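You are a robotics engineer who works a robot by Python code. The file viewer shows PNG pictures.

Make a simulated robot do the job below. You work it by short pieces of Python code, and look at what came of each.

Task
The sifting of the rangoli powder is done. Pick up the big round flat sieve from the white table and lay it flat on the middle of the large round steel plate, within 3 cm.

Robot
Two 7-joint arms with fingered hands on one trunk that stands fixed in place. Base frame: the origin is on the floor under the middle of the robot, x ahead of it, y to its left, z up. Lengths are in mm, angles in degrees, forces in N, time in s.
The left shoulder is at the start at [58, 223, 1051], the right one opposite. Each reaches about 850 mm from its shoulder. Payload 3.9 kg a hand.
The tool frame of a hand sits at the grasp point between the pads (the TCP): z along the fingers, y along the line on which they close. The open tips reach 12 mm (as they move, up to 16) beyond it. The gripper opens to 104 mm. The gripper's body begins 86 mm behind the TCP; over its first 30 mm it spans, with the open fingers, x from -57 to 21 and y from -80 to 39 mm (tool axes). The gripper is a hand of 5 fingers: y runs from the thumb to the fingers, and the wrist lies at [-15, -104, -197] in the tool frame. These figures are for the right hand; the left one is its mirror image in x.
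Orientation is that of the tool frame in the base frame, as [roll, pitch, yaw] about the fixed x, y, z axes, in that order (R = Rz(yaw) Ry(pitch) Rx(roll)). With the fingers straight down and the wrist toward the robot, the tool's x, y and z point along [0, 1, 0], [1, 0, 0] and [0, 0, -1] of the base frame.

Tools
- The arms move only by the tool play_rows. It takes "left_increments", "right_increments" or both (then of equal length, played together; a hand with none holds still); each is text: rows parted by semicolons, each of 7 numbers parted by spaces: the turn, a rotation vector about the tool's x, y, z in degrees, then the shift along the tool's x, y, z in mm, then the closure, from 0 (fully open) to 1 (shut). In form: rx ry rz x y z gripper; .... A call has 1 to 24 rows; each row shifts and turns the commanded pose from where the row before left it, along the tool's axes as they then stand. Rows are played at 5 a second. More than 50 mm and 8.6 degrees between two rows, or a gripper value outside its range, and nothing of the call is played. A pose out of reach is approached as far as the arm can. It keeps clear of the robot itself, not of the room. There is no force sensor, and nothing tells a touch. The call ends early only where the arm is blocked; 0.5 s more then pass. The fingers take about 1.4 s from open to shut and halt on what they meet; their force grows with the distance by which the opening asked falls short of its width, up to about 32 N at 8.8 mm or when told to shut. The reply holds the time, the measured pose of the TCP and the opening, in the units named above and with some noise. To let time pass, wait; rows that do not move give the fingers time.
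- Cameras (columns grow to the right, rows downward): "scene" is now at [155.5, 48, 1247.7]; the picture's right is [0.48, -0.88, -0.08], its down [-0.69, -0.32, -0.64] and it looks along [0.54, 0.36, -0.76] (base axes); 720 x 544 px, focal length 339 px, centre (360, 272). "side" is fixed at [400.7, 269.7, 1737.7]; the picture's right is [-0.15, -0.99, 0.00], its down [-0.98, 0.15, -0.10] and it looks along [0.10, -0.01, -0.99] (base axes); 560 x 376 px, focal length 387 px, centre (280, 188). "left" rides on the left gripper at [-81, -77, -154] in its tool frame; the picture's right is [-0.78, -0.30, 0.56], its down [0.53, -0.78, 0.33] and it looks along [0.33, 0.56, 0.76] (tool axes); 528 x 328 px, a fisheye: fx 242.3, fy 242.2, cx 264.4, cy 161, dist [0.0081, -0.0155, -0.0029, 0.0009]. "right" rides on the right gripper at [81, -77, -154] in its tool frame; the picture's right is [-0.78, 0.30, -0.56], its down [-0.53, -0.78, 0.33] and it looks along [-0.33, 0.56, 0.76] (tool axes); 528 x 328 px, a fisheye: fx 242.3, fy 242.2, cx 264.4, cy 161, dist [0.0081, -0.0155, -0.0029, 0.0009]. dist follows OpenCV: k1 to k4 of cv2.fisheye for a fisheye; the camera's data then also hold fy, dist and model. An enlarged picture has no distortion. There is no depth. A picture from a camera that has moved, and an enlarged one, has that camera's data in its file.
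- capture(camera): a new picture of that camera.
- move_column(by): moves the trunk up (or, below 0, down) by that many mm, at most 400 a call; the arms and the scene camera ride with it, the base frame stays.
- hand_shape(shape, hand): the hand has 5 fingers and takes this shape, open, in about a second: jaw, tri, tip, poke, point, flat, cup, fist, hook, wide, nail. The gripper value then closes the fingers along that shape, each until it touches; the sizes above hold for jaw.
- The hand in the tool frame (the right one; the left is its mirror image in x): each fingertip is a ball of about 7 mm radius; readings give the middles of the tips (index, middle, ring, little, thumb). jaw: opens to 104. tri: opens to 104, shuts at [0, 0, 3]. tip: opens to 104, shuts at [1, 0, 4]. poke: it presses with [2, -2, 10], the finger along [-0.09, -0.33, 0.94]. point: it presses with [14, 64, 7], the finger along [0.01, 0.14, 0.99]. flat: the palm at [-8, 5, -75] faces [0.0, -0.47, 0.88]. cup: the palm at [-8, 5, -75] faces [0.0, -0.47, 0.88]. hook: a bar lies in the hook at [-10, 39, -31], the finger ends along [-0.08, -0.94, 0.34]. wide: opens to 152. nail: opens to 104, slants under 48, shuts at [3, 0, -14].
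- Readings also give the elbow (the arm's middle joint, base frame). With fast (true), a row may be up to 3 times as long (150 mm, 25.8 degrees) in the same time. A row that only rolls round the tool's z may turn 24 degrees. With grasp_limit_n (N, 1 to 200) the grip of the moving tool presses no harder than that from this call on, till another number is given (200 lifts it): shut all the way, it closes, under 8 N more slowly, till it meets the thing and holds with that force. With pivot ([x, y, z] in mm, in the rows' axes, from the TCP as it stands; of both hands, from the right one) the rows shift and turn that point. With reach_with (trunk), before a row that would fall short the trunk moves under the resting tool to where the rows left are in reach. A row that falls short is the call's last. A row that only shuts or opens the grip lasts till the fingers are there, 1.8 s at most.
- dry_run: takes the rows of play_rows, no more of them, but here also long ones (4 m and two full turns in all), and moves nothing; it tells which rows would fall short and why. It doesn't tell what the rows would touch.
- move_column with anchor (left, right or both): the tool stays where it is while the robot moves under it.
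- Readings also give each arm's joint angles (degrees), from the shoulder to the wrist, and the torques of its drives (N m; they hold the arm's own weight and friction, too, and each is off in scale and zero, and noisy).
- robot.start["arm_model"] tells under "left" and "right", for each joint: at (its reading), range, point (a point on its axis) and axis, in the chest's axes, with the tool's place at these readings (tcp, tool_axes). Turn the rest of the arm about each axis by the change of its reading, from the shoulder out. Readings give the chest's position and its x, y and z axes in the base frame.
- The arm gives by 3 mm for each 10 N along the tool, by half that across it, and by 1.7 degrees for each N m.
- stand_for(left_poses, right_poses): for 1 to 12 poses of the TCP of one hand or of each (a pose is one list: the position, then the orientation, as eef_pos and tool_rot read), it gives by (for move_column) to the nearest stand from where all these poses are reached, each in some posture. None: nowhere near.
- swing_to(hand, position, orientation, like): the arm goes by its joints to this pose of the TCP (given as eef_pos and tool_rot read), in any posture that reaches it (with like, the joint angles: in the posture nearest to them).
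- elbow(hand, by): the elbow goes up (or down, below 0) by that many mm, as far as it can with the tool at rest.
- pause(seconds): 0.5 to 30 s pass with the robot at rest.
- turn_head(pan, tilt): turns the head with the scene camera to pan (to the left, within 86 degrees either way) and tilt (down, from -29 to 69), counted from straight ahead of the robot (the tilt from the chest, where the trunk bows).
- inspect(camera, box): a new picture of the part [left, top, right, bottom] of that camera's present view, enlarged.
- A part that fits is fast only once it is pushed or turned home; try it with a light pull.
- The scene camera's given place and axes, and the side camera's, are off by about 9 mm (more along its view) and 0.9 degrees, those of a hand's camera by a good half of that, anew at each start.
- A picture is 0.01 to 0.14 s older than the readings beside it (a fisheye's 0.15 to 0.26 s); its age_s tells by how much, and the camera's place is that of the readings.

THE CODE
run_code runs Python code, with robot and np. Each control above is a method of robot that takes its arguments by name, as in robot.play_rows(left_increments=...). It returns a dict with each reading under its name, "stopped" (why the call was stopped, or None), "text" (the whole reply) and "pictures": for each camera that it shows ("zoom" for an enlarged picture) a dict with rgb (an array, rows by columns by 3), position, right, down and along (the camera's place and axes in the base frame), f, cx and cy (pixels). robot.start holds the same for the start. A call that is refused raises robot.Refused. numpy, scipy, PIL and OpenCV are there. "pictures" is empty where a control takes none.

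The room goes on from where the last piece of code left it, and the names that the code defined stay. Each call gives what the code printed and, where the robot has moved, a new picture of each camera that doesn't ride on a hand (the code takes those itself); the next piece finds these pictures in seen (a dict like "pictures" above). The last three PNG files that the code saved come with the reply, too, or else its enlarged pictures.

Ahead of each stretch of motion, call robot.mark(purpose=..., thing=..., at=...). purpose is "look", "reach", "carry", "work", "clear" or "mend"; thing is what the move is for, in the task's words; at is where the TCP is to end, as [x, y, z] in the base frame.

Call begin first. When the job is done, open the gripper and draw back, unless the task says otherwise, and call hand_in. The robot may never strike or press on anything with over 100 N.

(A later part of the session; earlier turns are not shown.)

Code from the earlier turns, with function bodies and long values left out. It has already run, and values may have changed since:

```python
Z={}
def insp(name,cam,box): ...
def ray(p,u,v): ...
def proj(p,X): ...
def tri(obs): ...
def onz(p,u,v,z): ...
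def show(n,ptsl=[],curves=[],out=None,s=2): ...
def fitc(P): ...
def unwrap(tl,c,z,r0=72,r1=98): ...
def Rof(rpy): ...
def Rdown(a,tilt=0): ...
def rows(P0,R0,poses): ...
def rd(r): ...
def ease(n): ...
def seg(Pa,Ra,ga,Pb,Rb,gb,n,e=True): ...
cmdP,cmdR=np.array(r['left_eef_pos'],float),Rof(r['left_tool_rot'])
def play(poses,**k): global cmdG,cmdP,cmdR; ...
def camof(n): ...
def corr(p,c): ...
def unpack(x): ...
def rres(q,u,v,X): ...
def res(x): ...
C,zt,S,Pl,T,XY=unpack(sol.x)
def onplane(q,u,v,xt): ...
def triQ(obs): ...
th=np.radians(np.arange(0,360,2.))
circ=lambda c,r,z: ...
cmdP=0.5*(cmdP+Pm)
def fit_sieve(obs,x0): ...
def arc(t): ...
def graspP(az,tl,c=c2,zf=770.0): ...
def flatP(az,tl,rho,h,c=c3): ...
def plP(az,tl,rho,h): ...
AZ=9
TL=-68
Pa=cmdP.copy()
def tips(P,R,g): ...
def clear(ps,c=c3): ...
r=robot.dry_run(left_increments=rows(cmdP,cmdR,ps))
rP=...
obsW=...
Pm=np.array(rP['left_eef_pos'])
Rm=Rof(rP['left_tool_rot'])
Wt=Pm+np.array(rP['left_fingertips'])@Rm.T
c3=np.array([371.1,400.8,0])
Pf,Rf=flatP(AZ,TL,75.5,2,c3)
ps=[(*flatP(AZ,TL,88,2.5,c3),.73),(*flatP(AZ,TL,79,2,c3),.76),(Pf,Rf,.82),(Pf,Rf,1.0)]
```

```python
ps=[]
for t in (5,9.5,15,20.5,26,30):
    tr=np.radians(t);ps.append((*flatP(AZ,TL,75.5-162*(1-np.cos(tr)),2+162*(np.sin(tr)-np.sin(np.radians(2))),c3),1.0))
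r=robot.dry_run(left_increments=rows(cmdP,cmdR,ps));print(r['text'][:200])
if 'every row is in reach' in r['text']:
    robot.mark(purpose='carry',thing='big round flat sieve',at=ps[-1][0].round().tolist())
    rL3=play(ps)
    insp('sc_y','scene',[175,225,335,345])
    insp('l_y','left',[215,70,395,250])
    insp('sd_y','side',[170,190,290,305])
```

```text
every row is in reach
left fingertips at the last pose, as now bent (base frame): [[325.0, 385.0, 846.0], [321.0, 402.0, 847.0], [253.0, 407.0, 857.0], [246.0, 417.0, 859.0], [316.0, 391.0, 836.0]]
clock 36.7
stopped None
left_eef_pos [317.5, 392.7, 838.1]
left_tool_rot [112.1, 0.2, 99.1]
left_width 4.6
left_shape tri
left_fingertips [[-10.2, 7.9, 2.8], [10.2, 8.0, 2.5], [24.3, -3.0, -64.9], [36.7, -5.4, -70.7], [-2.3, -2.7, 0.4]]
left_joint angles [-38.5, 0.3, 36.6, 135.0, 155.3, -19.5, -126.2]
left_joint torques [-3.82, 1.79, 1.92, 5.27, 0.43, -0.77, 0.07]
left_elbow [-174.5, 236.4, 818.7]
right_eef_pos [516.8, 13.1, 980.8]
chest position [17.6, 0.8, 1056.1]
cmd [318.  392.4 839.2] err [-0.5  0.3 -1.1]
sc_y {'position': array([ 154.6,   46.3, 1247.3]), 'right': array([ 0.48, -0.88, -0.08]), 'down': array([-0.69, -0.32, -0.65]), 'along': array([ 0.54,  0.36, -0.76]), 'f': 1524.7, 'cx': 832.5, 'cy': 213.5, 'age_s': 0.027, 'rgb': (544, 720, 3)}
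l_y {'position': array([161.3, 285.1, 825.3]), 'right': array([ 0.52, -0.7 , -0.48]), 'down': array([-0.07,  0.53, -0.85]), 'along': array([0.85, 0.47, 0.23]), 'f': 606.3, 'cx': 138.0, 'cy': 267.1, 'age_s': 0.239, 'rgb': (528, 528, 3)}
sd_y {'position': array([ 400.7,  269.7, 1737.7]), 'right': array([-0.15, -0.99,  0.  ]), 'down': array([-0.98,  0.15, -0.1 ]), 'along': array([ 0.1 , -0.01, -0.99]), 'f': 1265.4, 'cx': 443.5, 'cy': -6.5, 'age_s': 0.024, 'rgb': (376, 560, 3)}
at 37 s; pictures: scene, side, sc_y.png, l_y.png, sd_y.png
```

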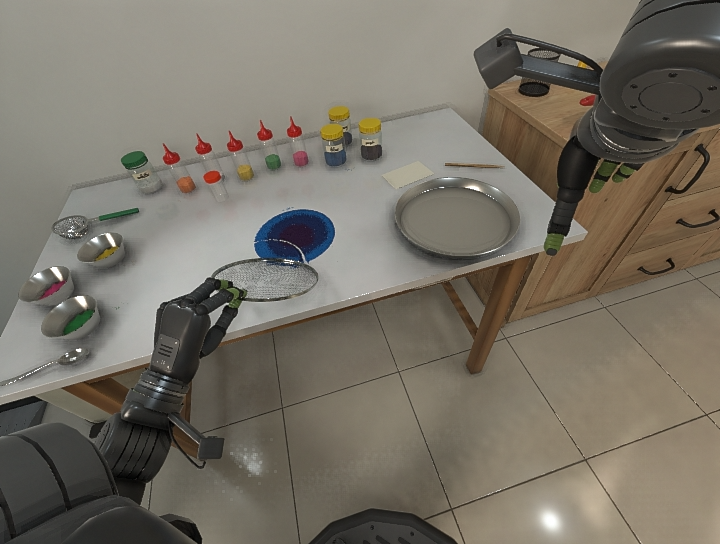

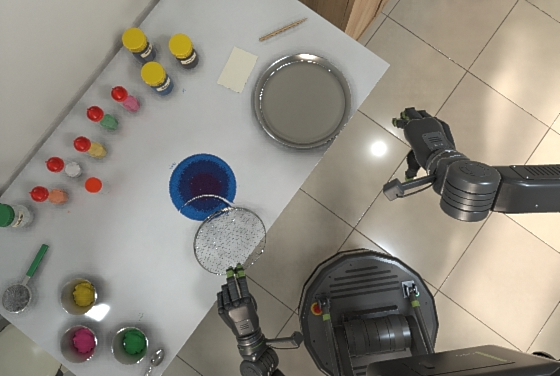

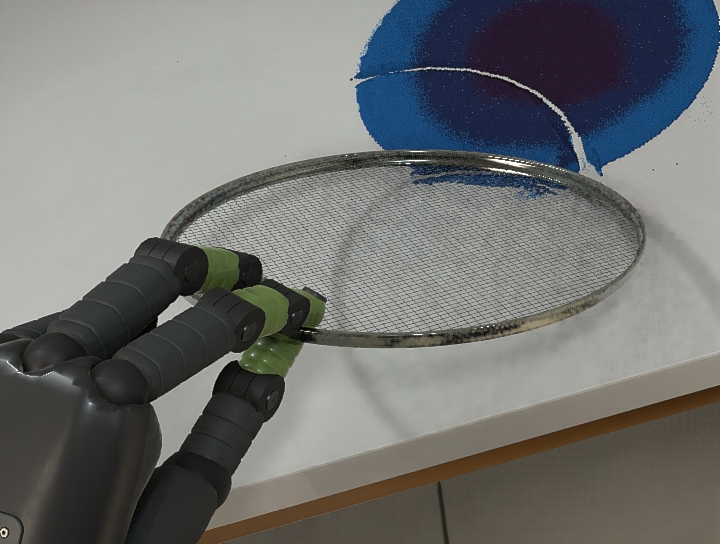

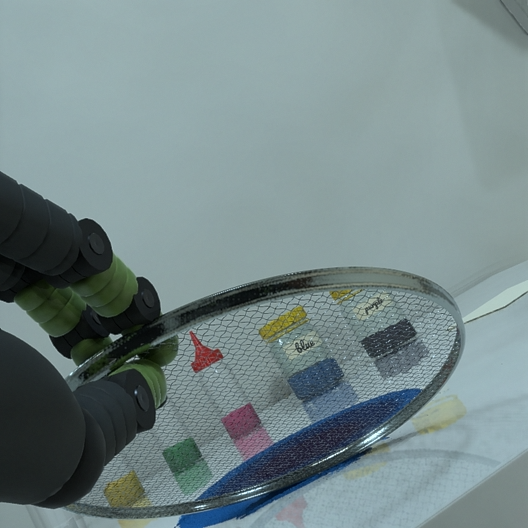

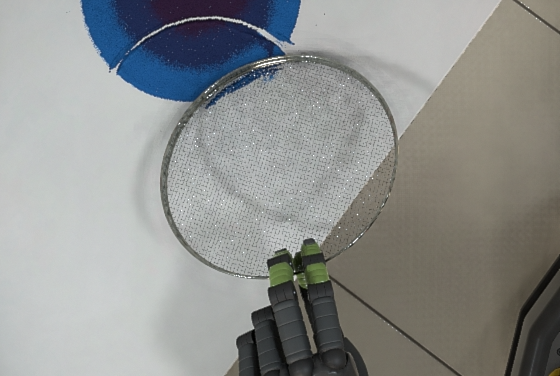

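```python
obsY={'sc_y':[(161,235),(190,203),(250,175),(330,156),(410,150),(490,154),(570,171),(625,198),(646,235),(632,270),(590,300),(520,322),(440,335),(370,337)],
'l_y':[(370,266),(410,272),(445,290),(465,325),(458,370),(310,271),(250,283),(190,303),(130,333),(85,362)],
'sd_y':[(161,185),(170,140),(205,92),(255,62),(305,54),(350,66),(385,100),(399,150),(390,200),(360,243),(250,278),(205,264),(175,232)]}
cY,nY=fit_sieve(obsY,[380,402,810,.5,.1])
Pm=np.array(rL3['left_eef_pos']);Rm=Rof(rL3['left_tool_rot']);Wt=Pm+np.array(rL3['left_fingertips'])@Rm.T
for X in Wt[[0,1,4]]:
    d=X-cY;h=d@nY;print('above top plane',h.round(1),'radial',np.linalg.norm(d-h*nY).round(1))
print('tool centre',(cY-Pm)@Rm,'n',nY@Rm)
insp('l_y2','left',[220,150,290,220])
```

```text
centre [387.56 401.29 807.77] tilt 28.5 down-azimuth 10.0 rms 1.46 lowest top 765.4
above top plane 1.2 radial 75.0
above top plane 1.3 radial 75.9
above top plane -9.6 radial 75.8
tool centre [-2.5  -1.57 76.77] n [0.   0.99 0.11]
l_y2 {'position': array([161.3, 285.1, 825.3]), 'right': array([ 0.52, -0.7 , -0.48]), 'down': array([-0.07,  0.53, -0.85]), 'along': array([0.85, 0.47, 0.23]), 'f': 1774.2, 'cx': 335.6, 'cy': 81.9, 'age_s': 0.239, 'rgb': (528, 528, 3)}
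at 37 s; pictures: l_y2.png
```

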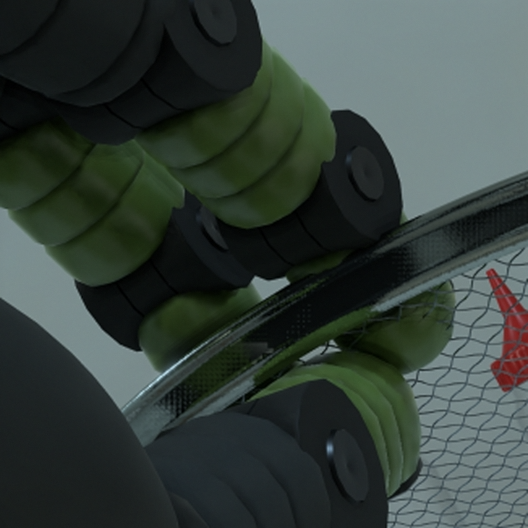

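```python
P1=cmdP.copy();u9=Rdown(AZ)[:,1]
ps=[(P1+5*u9+[0,0,9],Rdown(9,-68),1.),(P1+12*u9+[0,0,21],Rdown(8,-68),1.),(P1+22*u9+[0,-2,34],Rdown(6,-68),1.),(P1+36*u9+[0,-6,45],Rdown(3,-68),1.),(P1+48*u9+[0,-10,51],Rdown(0,-68),1.)]
rest=[([470,320,900],Rdown(-20,-68),1),(*plP(-35,-68,55,138),1),(*plP(-35,-64,55,90),1),(*plP(-35,-40,75,45),1),(*plP(-35,-15,85,18),1),(*plP(-35,-15,120,100),1)]
r=robot.dry_run(left_increments=rows(cmdP,cmdR,ps+rest));print(r['text'][:300])
if 'every row is in reach' in r['text']:
    robot.mark(purpose='carry',thing='big round flat sieve',at=plP(-35,-68,55,138)[0].round().tolist())
    rL4=play(ps)
    insp('sc_z','scene',[190,205,350,325])
    insp('l_z','left',[215,100,395,280])
    insp('sd_z','side',[170,165,290,285])
```

```text
every row is in reach
left fingertips at the last pose, as now bent (base frame): [[607.0, 226.0, 862.0], [618.0, 242.0, 862.0], [603.0, 271.0, 924.0], [608.0, 282.0, 930.0], [602.0, 239.0, 862.0]]
clock 38.2
stopped None
left_eef_pos [365.9, 390.6, 890.1]
left_tool_rot [111.9, -0.1, 90.2]
left_width 5.1
left_shape tri
left_fingertips [[-8.9, 8.3, 2.1], [10.2, 8.0, 2.5], [24.3, -3.0, -64.9], [36.7, -5.4, -70.7], [-0.9, -2.2, 0.0]]
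left_joint angles [-34.4, 16.8, 39.0, 136.9, 140.9, -11.6, -100.2]
left_joint torques [-2.74, 4.98, 2.8, 4.99, 0.42, -0.15, 0.12]
left_elbow [-147.9, 333.1, 815.0]
right_eef_pos [517.2, 13.2, 980.8]
chest position [18.0, 1.1, 1056.0]
cmd [365.4 389.9 890.2] err [ 0.5  0.7 -0.1]
sc_z {'position': array([ 155.1,   46.7, 1247.2]), 'right': array([ 0.48, -0.88, -0.08]), 'down': array([-0.69, -0.32, -0.65]), 'along': array([ 0.54,  0.36, -0.76]), 'f': 1524.7, 'cx': 765.0, 'cy': 303.5, 'age_s': 0.048, 'rgb': (544, 720, 3)}
l_z {'position': array([194.5, 307.4, 877.5]), 'right': array([ 0.41, -0.77, -0.48]), 'down': array([ 0.02,  0.54, -0.84]), 'along': array([0.91, 0.34, 0.23]), 'f': 594.3, 'cx': 134.5, 'cy': 169.9, 'age_s': 0.26, 'rgb': (528, 528, 3)}
sd_z {'position': array([ 400.7,  269.7, 1737.7]), 'right': array([-0.15, -0.99,  0.  ]), 'down': array([-0.98,  0.15, -0.1 ]), 'along': array([ 0.1 , -0.01, -0.99]), 'f': 1212.7, 'cx': 436.7, 'cy': 72.1, 'age_s': 0.044, 'rgb': (376, 560, 3)}
at 38 s; pictures: scene, side, sc_z.png, l_z.png, sd_z.png
```

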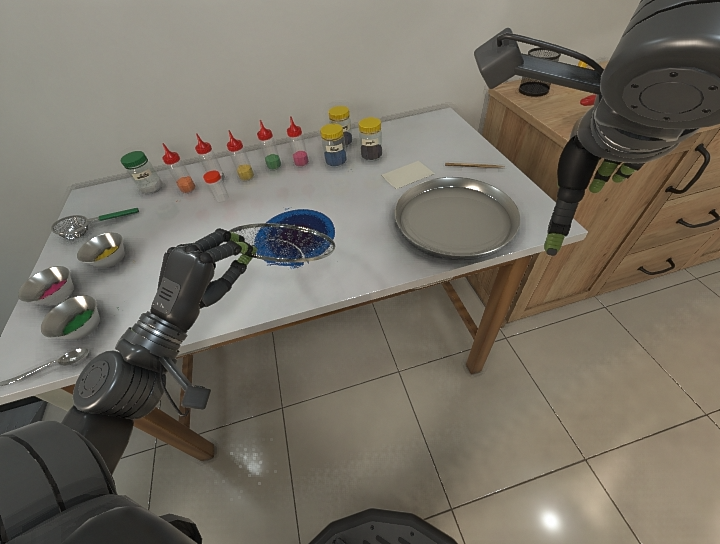

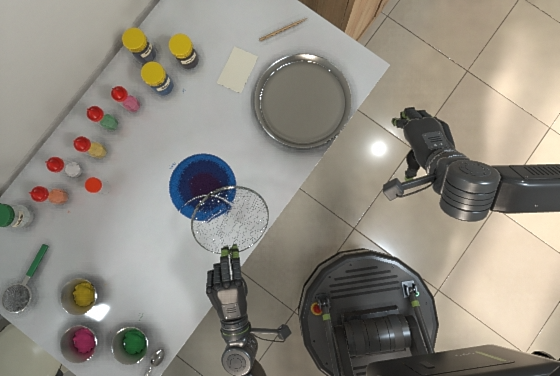

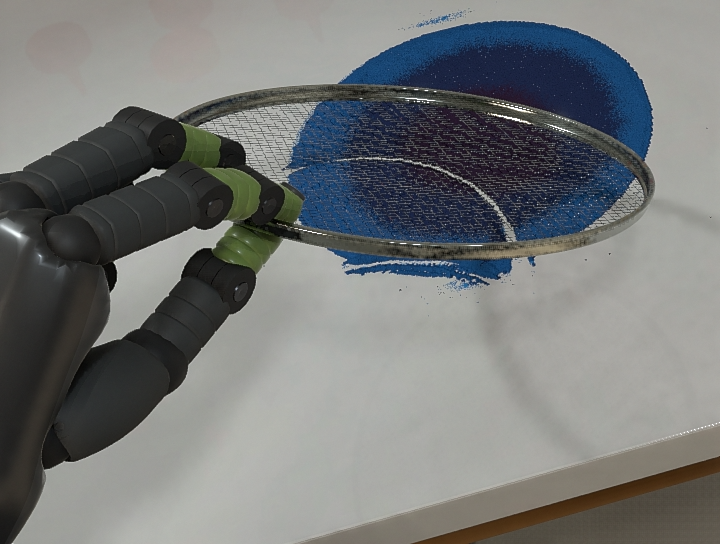

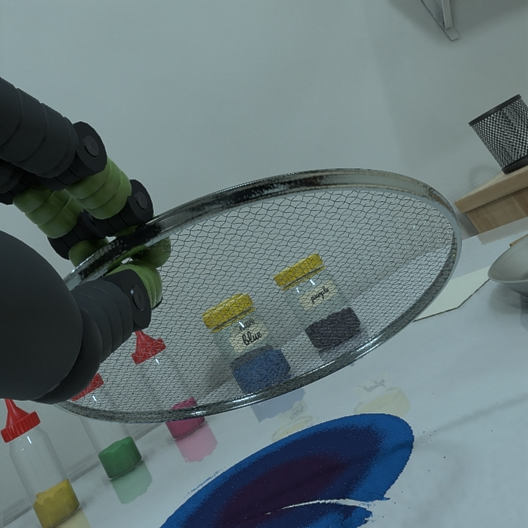

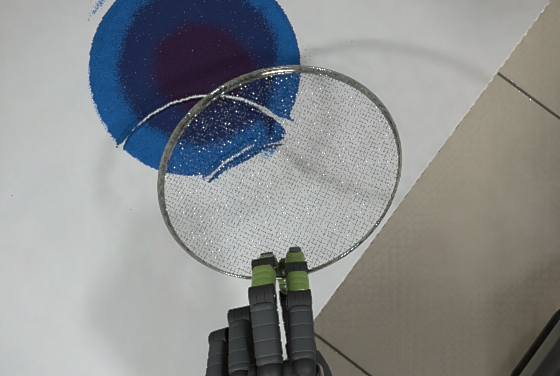

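```python
obsZ={'sc_z':[(178,116),(220,98),(280,87),(350,84),(440,90),(520,104),(590,127),(640,157),(655,185),(642,208),(600,229),(530,242),(450,246),(370,240)],
'l_z':[(345,168),(395,173),(435,188),(458,215),(462,245),(290,173),(230,187),(170,209),(110,243),(70,276)],
'sd_z':[(157,195),(168,145),(200,100),(245,73),(290,65),(340,74),(382,105),(403,165),(392,212),(355,253),(315,273),(235,276),(195,259),(168,230)]}
cZ,nZ=fit_sieve(obsZ,[430,390,855,.6,0])
Pm=np.array(rL4['left_eef_pos']);Rm=Rof(rL4['left_tool_rot']);Wt=Pm+np.array(rL4['left_fingertips'])@Rm.T
for X in Wt[[0,1,4]]:
    d=X-cZ;h=d@nZ;print('above top plane',h.round(1),'radial',np.linalg.norm(d-h*nZ).round(1))
ct,nt=(cZ-Pm)@Rm,nZ@Rm;print('tool centre',ct,'n',nt)
qs=corr(Z['sc_z'],C[0]);ql=corr(Z['l_z'],C[2])
for nm,o in (('thumbIP',[(qs,241,291),(ql,138,300)]),('idxDIP',[(qs,270,203),(ql,142,201)]),('idxPIP',[(qs,215,208),(ql,90,147)])):
    X,e=triQ(o);print(nm,(X-Pm)@Rm,e)
Pm_,Rm_=Pm,Rm
def onplane(q,u,v,xt):
    o,d=ray(q,u,v);o=Rm_.T@(o-Pm_);d=Rm_.T@d;return o+d*(xt-o[0])/d[0]
for nm,(u,v) in dict(prox_mid=(190,315),mcp=(160,362),meta=(105,400),base=(55,440),low1=(187,372),low2=(140,420),low3=(70,462)).items(): print(nm,onplane(qs,u,v,-3))
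```

```text
centre [434.81 387.07 859.98] tilt 29.6 down-azimuth 2.0 rms 1.36 lowest top 816.0
above top plane 0.6 radial 74.0
above top plane 0.7 radial 74.7
above top plane -9.9 radial 74.6
tool centre [-3.82 -2.25 75.16] n [0.02 0.99 0.13]
thumbIP [-12.1  -13.92 -19.82] [1.8, 1.8]
idxDIP [-19.32  16.99 -11.62] [2.1, 2.1]
idxPIP [-21.19  25.67 -35.75] [2.0, 2.0]
prox_mid [ -3.   -18.33 -35.4 ]
mcp [ -3.   -29.15 -48.98]
meta [ -3.   -31.65 -70.81]
base [ -3.   -35.6  -89.72]
low1 [ -3.   -38.24 -38.87]
low2 [ -3.   -45.73 -59.09]
low3 [ -3.   -46.   -85.89]
at 38 s; pictures: none, as the robot has not moved
```

```python
cPl=np.array([704.,170.,0]);A2=-35;u2=Rdown(A2)[:,1];x2=Rdown(A2)[:,0]
e_t=np.array([0,0,1.])-nt*nt[2];e_t/=np.linalg.norm(e_t)
far_t=ct+87*e_t-5.5*nt;print('far edge in tool',far_t)
def poseFar(tl,s,h):
    R=Rdown(A2,tl);F=cPl+s*u2;F[2]=zt+h;return F-R@far_t,R
Ph2,Rh2=poseFar(-57,92,38);print(Ph2)
ps=seg(cmdP,cmdR,1,Ph2,Rh2,1,14)
print([round((P+R@far_t)[2]-zt) for P,R,g in ps])
rest=[(*poseFar(-57,92,2),1),(*plP(-35,-50,67,38),1),(*plP(-35,-28,55,24),1),(*plP(-35,-14,62,20),1),(*plP(-35,-14,110,100),1)]
r=robot.dry_run(left_increments=rows(cmdP,cmdR,ps+rest));print(r['text'][:300])
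if 'every row is in reach' in r['text']:
    robot.mark(purpose='carry',thing='big round flat sieve',at=Ph2.round().tolist())
    rK=play(ps)
    insp('sc_k','scene',[350,125,540,275])
    insp('l_k','left',[215,100,395,280])
    insp('sd_k','side',[215,40,370,190])
```

```text
far edge in tool [ -4.11 -19.32 160.65]
[679.97 191.84 903.55]
[50, 49, 48, 47, 46, 45, 44, 42, 41, 40, 39, 39, 38, 38]
every row is in reach
left fingertips at the last pose, as now bent (base frame): [[616.0, 221.0, 862.0], [626.0, 237.0, 862.0], [612.0, 265.0, 925.0], [617.0, 276.0, 930.0], [612.0, 234.0, 862.0]]
clock 42.1
stopped None
left_eef_pos [680.6, 192.6, 904.8]
left_tool_rot [122.8, 0.0, 55.2]
left_width 5.1
left_shape tri
left_fingertips [[-7.5, 7.9, 3.2], [8.8, 7.9, 3.1], [24.3, -3.0, -64.9], [36.7, -5.4, -70.7], [-1.8, -1.8, -0.1]]
left_joint angles [56.0, 49.0, -47.8, 89.5, 140.6, -6.1, -77.2]
left_joint torques [15.88, 5.65, 6.11, 3.07, 0.25, 0.33, 0.12]
left_elbow [229.4, 461.3, 906.9]
right_eef_pos [518.0, 13.3, 979.5]
chest position [20.0, 0.9, 1058.1]
cmd [680.  191.8 903.6] err [0.6 0.8 1.2]
sc_k {'position': array([ 157. ,   46.9, 1248.1]), 'right': array([ 0.48, -0.88, -0.08]), 'down': array([-0.7 , -0.32, -0.64]), 'along': array([ 0.54,  0.36, -0.76]), 'f': 1228.8, 'cx': 51.7, 'cy': 533.1, 'age_s': 0.024, 'rgb': (544, 720, 3)}
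l_k {'position': array([493.2, 223.8, 923. ]), 'right': array([-0.19, -0.81, -0.55]), 'down': array([ 0.19,  0.52, -0.83]), 'along': array([ 0.96, -0.26,  0.06]), 'f': 594.3, 'cx': 134.5, 'cy': 169.9, 'age_s': 0.236, 'rgb': (528, 528, 3)}
sd_k {'position': array([ 400.7,  269.7, 1737.7]), 'right': array([-0.15, -0.99,  0.  ]), 'down': array([-0.98,  0.15, -0.1 ]), 'along': array([ 0.1 , -0.01, -0.99]), 'f': 970.2, 'cx': 248.7, 'cy': 371.0, 'age_s': 0.02, 'rgb': (376, 560, 3)}
at 42 s; pictures: scene, side, sc_k.png, l_k.png, sd_k.png
```

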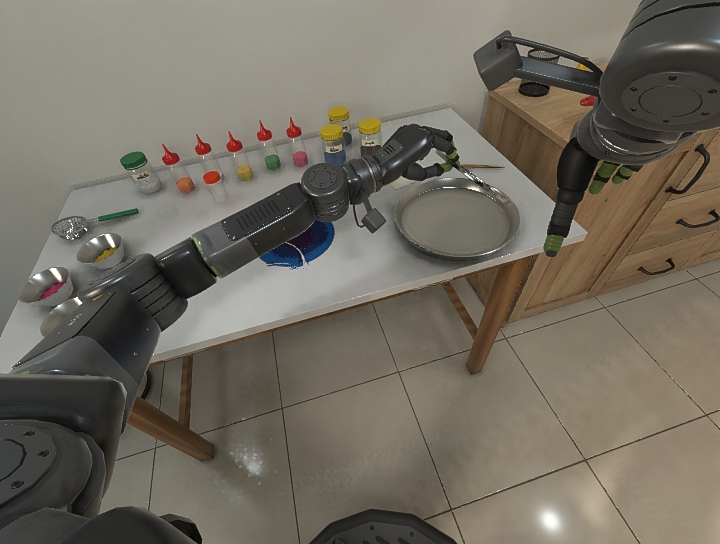

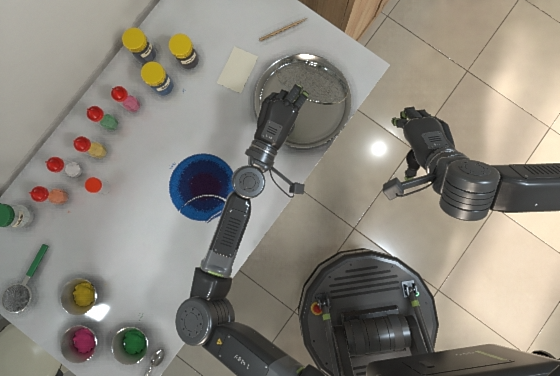

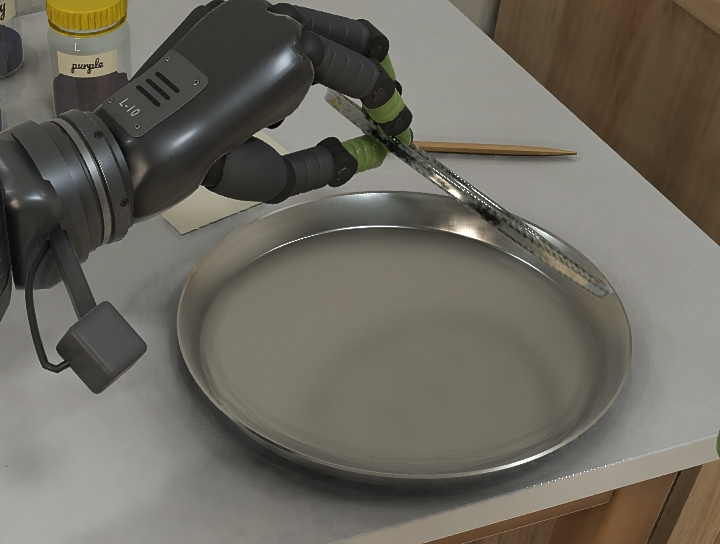

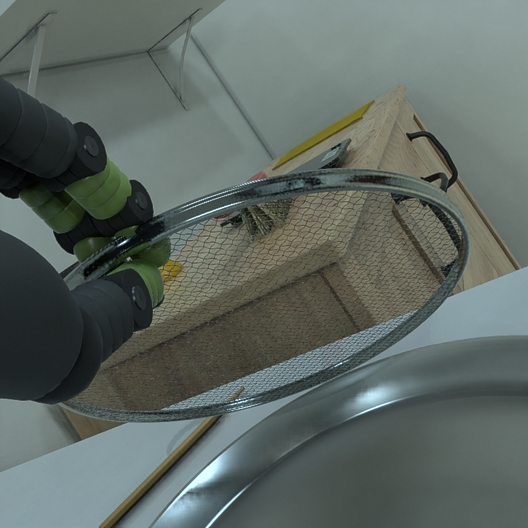

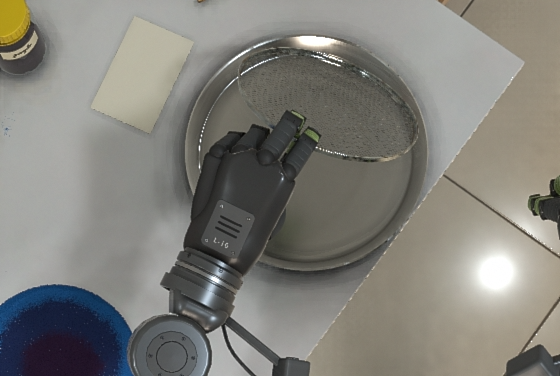

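```python
obsK={'l_k':[(345,168),(398,173),(440,190),(464,218),(469,250),(290,173),(230,187),(170,208),(110,240),(70,270)],
'sd_k':[(237,72),(248,53),(280,45),(320,50),(360,66),(395,90),(415,118),(419,138),(405,156),(370,162),(340,158),(245,98)],
}
def fit2():
    # top circle from the hand and side views, with the in-hand pose as a prior
    Pm=np.array(rK['left_eef_pos']);Rm=Rof(rK['left_tool_rot']);c0=Pm+Rm@ct;n0=Rm@nt
    print('predicted',c0,np.degrees(np.arccos(n0[2])))
    return fit_sieve(obsK,np.r_[c0,n0[:2]/n0[2]]),Pm,Rm
(cK,nK),Pm,Rm=fit2()
print('tool centre',(cK-Pm)@Rm,'n',nK@Rm)
for n in ('l_k','sc_k','sd_k'):
    q=corr(Z[n],C[camof(n)]);e1=np.cross(nK,[1,0,0]);e1/=np.linalg.norm(e1);e2=np.cross(nK,e1)
    cc=cK+89.1*(np.outer(np.cos(th),e1)+np.outer(np.sin(th),e2))
    show(n,proj(q,Pm+np.array(rK['left_fingertips'])[[0,1,4]]@Rm.T),[(proj(q,cc),(255,0,0)),(proj(q,circ(cPl,122.5,782)),(0,255,0)),(proj(q,circ(cPl,109,763.5)),(255,255,0))])
```

```text
predicted [729.3 154.1 862.2] 40.48822171361931
centre [723.93 150.86 859.86] tilt 40.2 down-azimuth -37.0 rms 1.4 lowest top 802.4
tool centre [-9.55 -5.6  74.27] n [-0.02  0.99  0.13]
at 42 s; pictures: l_k_o.png, sc_k_o.png, sd_k_o.png
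```

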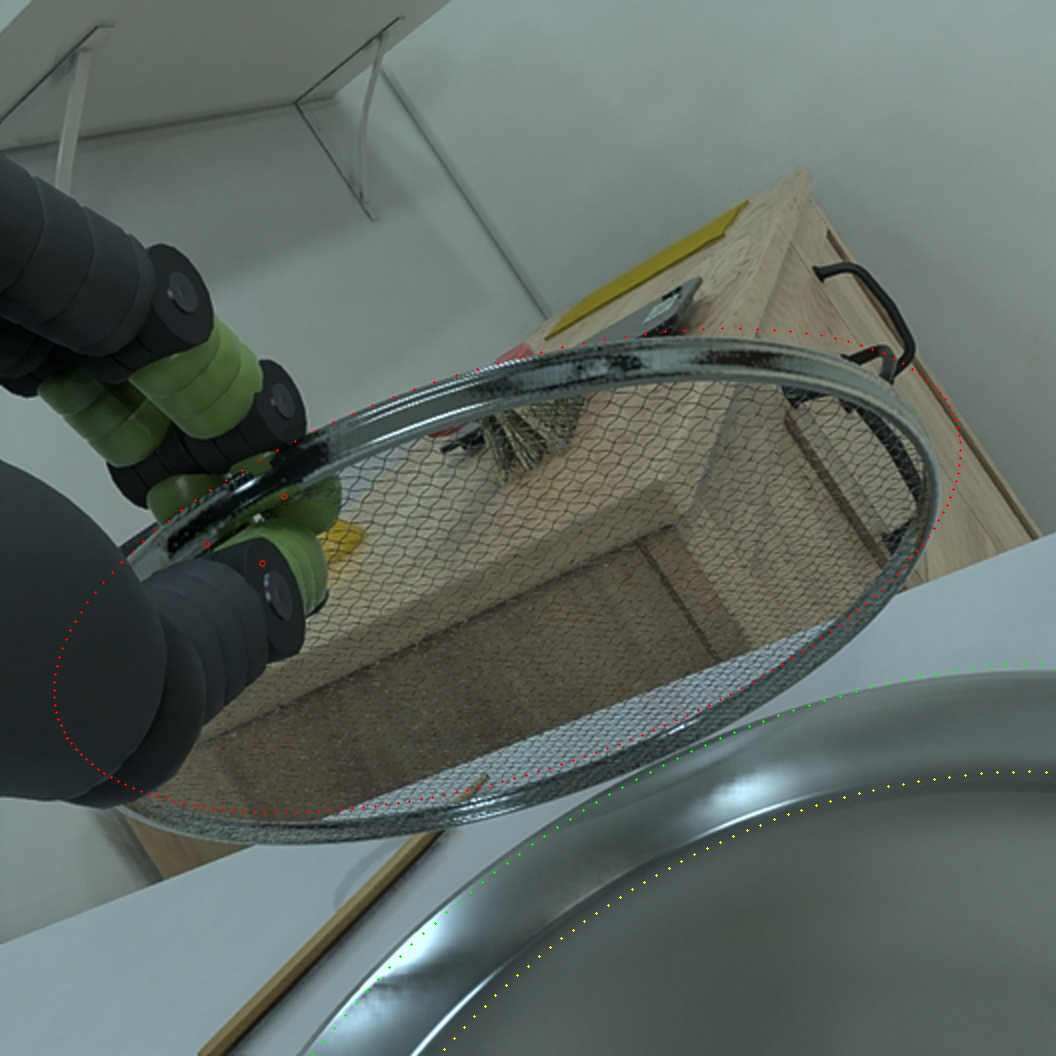

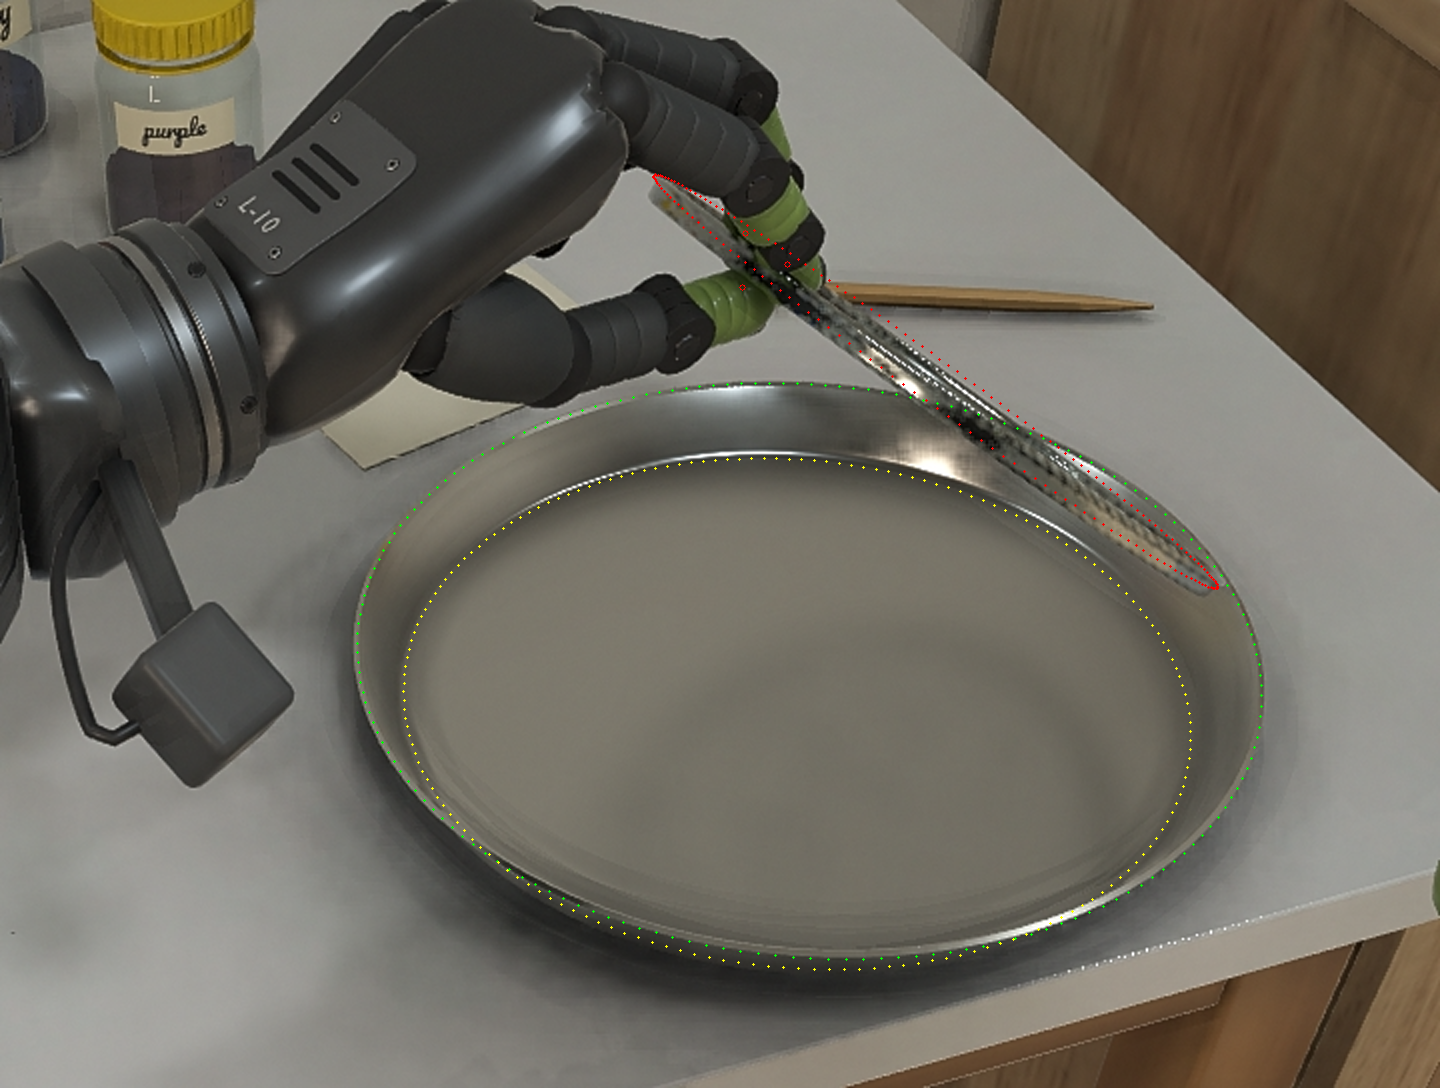

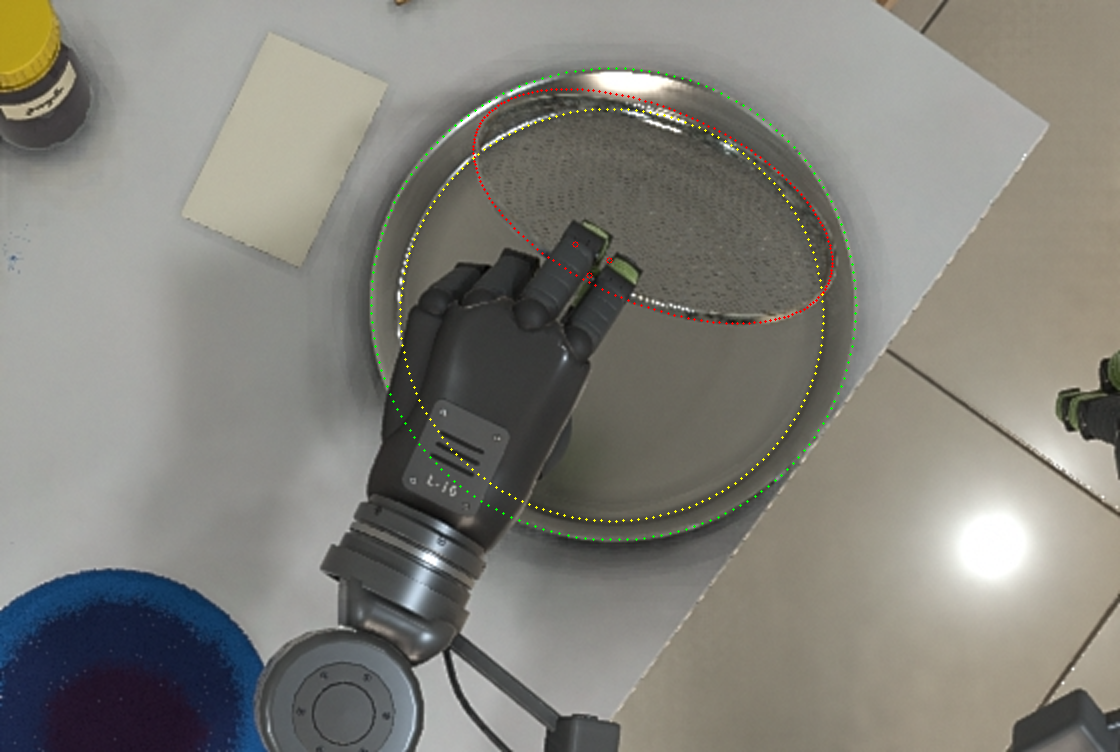

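```python
cK2=cK+[1,0.5,0.5]
dn=np.r_[nK[:2]/np.linalg.norm(nK[:2])*nK[2],-np.linalg.norm(nK[:2])]
F0=cK2+87*dn-5.5*nK;print('far edge',F0,(F0-cPl)@u2,(F0-cPl)@x2)
pin_t=np.array([0,2.2,1.5]);pinW=Pm+Rm@pin_t
v=pinW-F0;L=np.hypot(v@u2,v[2]);sg0=np.degrees(np.arctan2(v[2],-(v@u2)));lat=v@x2;print(L,sg0,lat)
off=cmdP-Pm
F1=cPl+91*u2-1*x2;F1[2]=zt+2.5
def arcP(sg,tl,dh=0):
    R=Rdown(A2,tl);s=np.radians(sg);X=F1-L*np.cos(s)*u2+lat*x2+[0,0,L*np.sin(s)+dh]
    return X-R@pin_t+0.7*off,R,1.0
ps=[arcP(sg0,-57,28),arcP(sg0,-57,15),arcP(sg0,-57,5),arcP(sg0-1.5,-57),arcP(34,-57),arcP(28.5,-57),arcP(23,-56),arcP(18.5,-54.5),arcP(15,-53),arcP(13.5,-52)]
for P,R,g in ps: print(P,round((P-cPl)@u2,1),round(P[2]-zt,1))
rest=[(*plP(-35,-28,55,24),1),(*plP(-35,-14,62,20),1),(*plP(-35,-14,110,100),1)]
r=robot.dry_run(left_increments=rows(cmdP,cmdR,ps+rest));print(r['text'][:300])
if 'every row is in reach' in r['text']:
    robot.mark(purpose='carry',thing='big round flat sieve',at=ps[-1][0].round().tolist())
    rD=play(ps)
    insp('sc_d','scene',[350,150,540,290])
    insp('l_d','left',[215,60,395,240])
    insp('sd_d','side',[225,40,370,180])
```

```text
far edge [775.19 113.55 800.  ] 90.69462617588938 -5.402927083852792
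160.2837403142 41.32296280515188 10.502635873643563
[682.94 195.51 896.29] -31.9 134.4
[682.94 195.51 883.29] -31.9 121.4
[682.94 195.51 873.29] -31.9 111.4
[680.7  197.08 865.1 ] -34.6 103.2
[672.69 202.68 852.08] -44.4 90.2
[666.16 207.26 838.93] -52.4 77.1
[660.67 211.1  825.12] -59.1 63.3
[657.   213.68 813.42] -63.6 51.6
[654.67 215.31 804.11] -66.4 42.3
[653.81 215.91 800.09] -67.4 38.2
every row is in reach
left fingertips at the last pose, as now bent (base frame): [[616.0, 222.0, 862.0], [625.0, 235.0, 862.0], [612.0, 265.0, 925.0], [617.0, 276.0, 930.0], [611.0, 233.0, 862.0]]
clock 44.5
stopped None
left_eef_pos [653.3, 215.5, 800.7]
left_tool_rot [127.7, -0.1, 55.6]
left_width 5.2
left_shape tri
left_fingertips [[-8.5, 5.6, 3.2], [8.0, 6.7, 2.5], [24.3, -3.0, -64.9], [36.7, -5.4, -70.7], [-2.7, -5.9, 1.8]]
left_joint angles [39.1, 44.6, -34.7, 85.9, 135.9, -13.9, -84.4]
left_joint torques [12.84, 6.56, 4.91, 3.23, 0.31, -0.15, 0.07]
left_elbow [191.6, 446.0, 851.0]
right_eef_pos [518.0, 13.3, 979.5]
chest position [19.6, 0.8, 1058.1]
cmd [653.8 215.9 800.1] err [-0.5 -0.4  0.6]
sc_d {'position': array([ 156.5,   46.9, 1248.2]), 'right': array([ 0.48, -0.88, -0.08]), 'down': array([-0.69, -0.32, -0.64]), 'along': array([ 0.54,  0.36, -0.76]), 'f': 1284.0, 'cx': 37.9, 'cy': 469.1, 'age_s': 0.03, 'rgb': (544, 720, 3)}
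l_d {'position': array([468.8, 245. , 834.6]), 'right': array([-0.23, -0.79, -0.58]), 'down': array([ 0.13,  0.56, -0.82]), 'along': array([ 0.96, -0.26, -0.03]), 'f': 604.7, 'cx': 136.5, 'cy': 299.9, 'age_s': 0.242, 'rgb': (528, 528, 3)}
sd_d {'position': array([ 400.7,  269.7, 1737.7]), 'right': array([-0.15, -0.99,  0.  ]), 'down': array([-0.98,  0.15, -0.1 ]), 'along': array([ 0.1 , -0.01, -0.99]), 'f': 1039.5, 'cx': 233.0, 'cy': 397.5, 'age_s': 0.026, 'rgb': (376, 560, 3)}
at 45 s; pictures: scene, side, sc_d.png, l_d.png, sd_d.png
```

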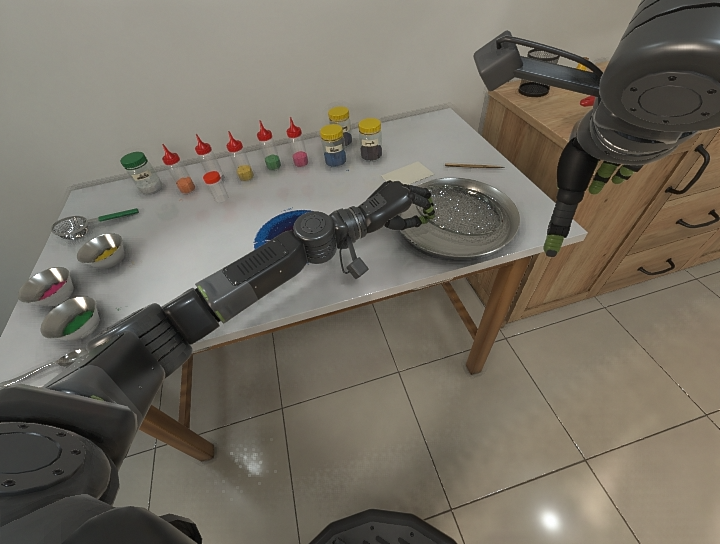

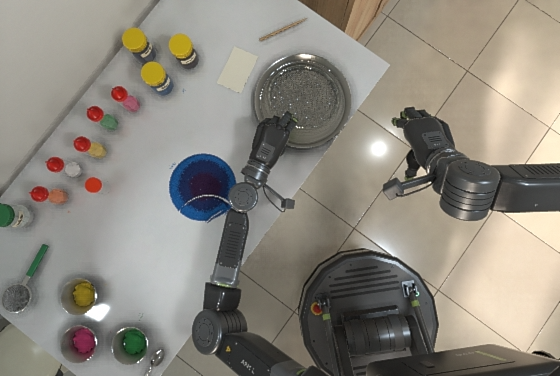

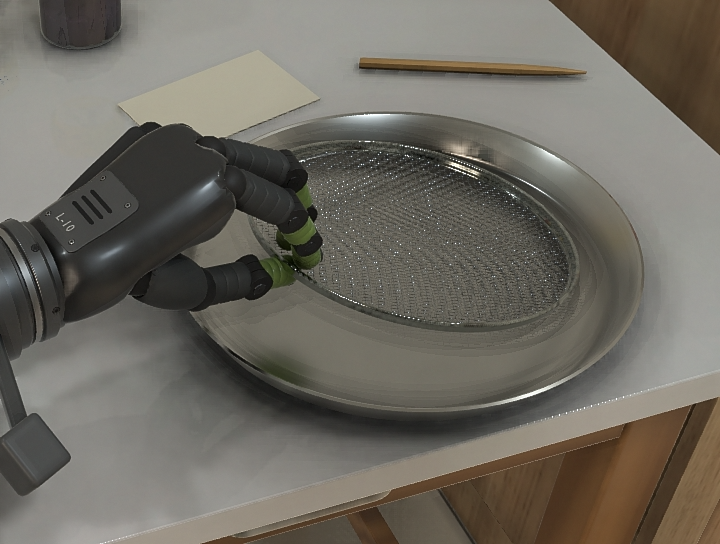

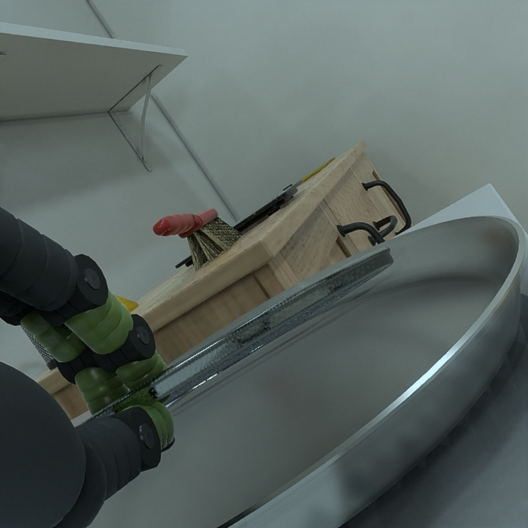

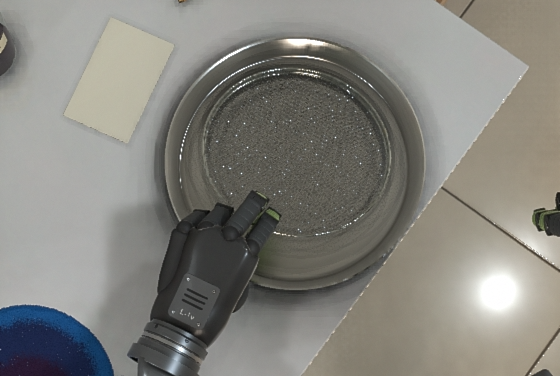

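```python
insp('sc_d2','scene',[400,185,460,240])
insp('sd_d2','side',[258,58,338,138])
obsD={'sc_d':[(248,218),(295,150),(360,140),(420,146),(480,165),(535,197),(570,235),(579,265),(568,293),(530,316),(460,325),(400,318),(345,300),(262,245)],
'sd_d':[(203,150),(212,112),(245,80),(296,68),(345,81),(378,112),(391,155),(380,195),(350,225),(305,237),(212,190)]}
cD,nD=fit_sieve(obsD,[706,168,790,.2,-.14])
Pm=np.array(rD['left_eef_pos']);Rm=Rof(rD['left_tool_rot']);Wt=Pm+np.array(rD['left_fingertips'])@Rm.T
for X in Wt[[0,1,4]]:
    d=X-cD;h=d@nD;print('above top plane',h.round(1),'radial',np.linalg.norm(d-h*nD).round(1),'s,h',((X-cPl)@u2).round(1),(X[2]-zt).round(1))
print('centre s,lat',(cD-cPl)@u2,(cD-cPl)@x2)
for n in ('sc_d2','sd_d2','l_d'):
    q=corr(Z[n],C[camof(n)]);e1=np.cross(nD,[1,0,0]);e1/=np.linalg.norm(e1);e2=np.cross(nD,e1)
    cc=cD+89.1*(np.outer(np.cos(th),e1)+np.outer(np.sin(th),e2))
    show(n,proj(q,Wt[[0,1,4]]),[(proj(q,cc),(255,0,0)),(proj(q,circ(cPl,122.5,782)),(0,255,0))])
```

```text
sc_d2 {'position': array([ 156.5,   46.9, 1248.2]), 'right': array([ 0.48, -0.88, -0.08]), 'down': array([-0.69, -0.32, -0.64]), 'along': array([ 0.54,  0.36, -0.76]), 'f': 3351.2, 'cx': -332.4, 'cy': 860.5, 'age_s': 0.03, 'rgb': (544, 720, 3)}
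sd_d2 {'position': array([ 400.7,  269.7, 1737.7]), 'right': array([-0.15, -0.99,  0.  ]), 'down': array([-0.98,  0.15, -0.1 ]), 'along': array([ 0.1 , -0.01, -0.99]), 'f': 1819.0, 'cx': 195.4, 'cy': 611.0, 'age_s': 0.026, 'rgb': (376, 560, 3)}
centre [710.6  167.85 792.39] tilt 11.2 down-azimuth -26.0 rms 0.55 lowest top 775.1
above top plane -2.6 radial 69.1 s,h -61.6 41.3
above top plane -0.8 radial 70.8 s,h -61.6 42.6
above top plane -12.0 radial 75.6 s,h -69.8 33.1
centre s,lat 6.638683027951096 2.022311972513412
at 45 s; pictures: sc_d2_o.png, sd_d2_o.png, l_d_o.png
```

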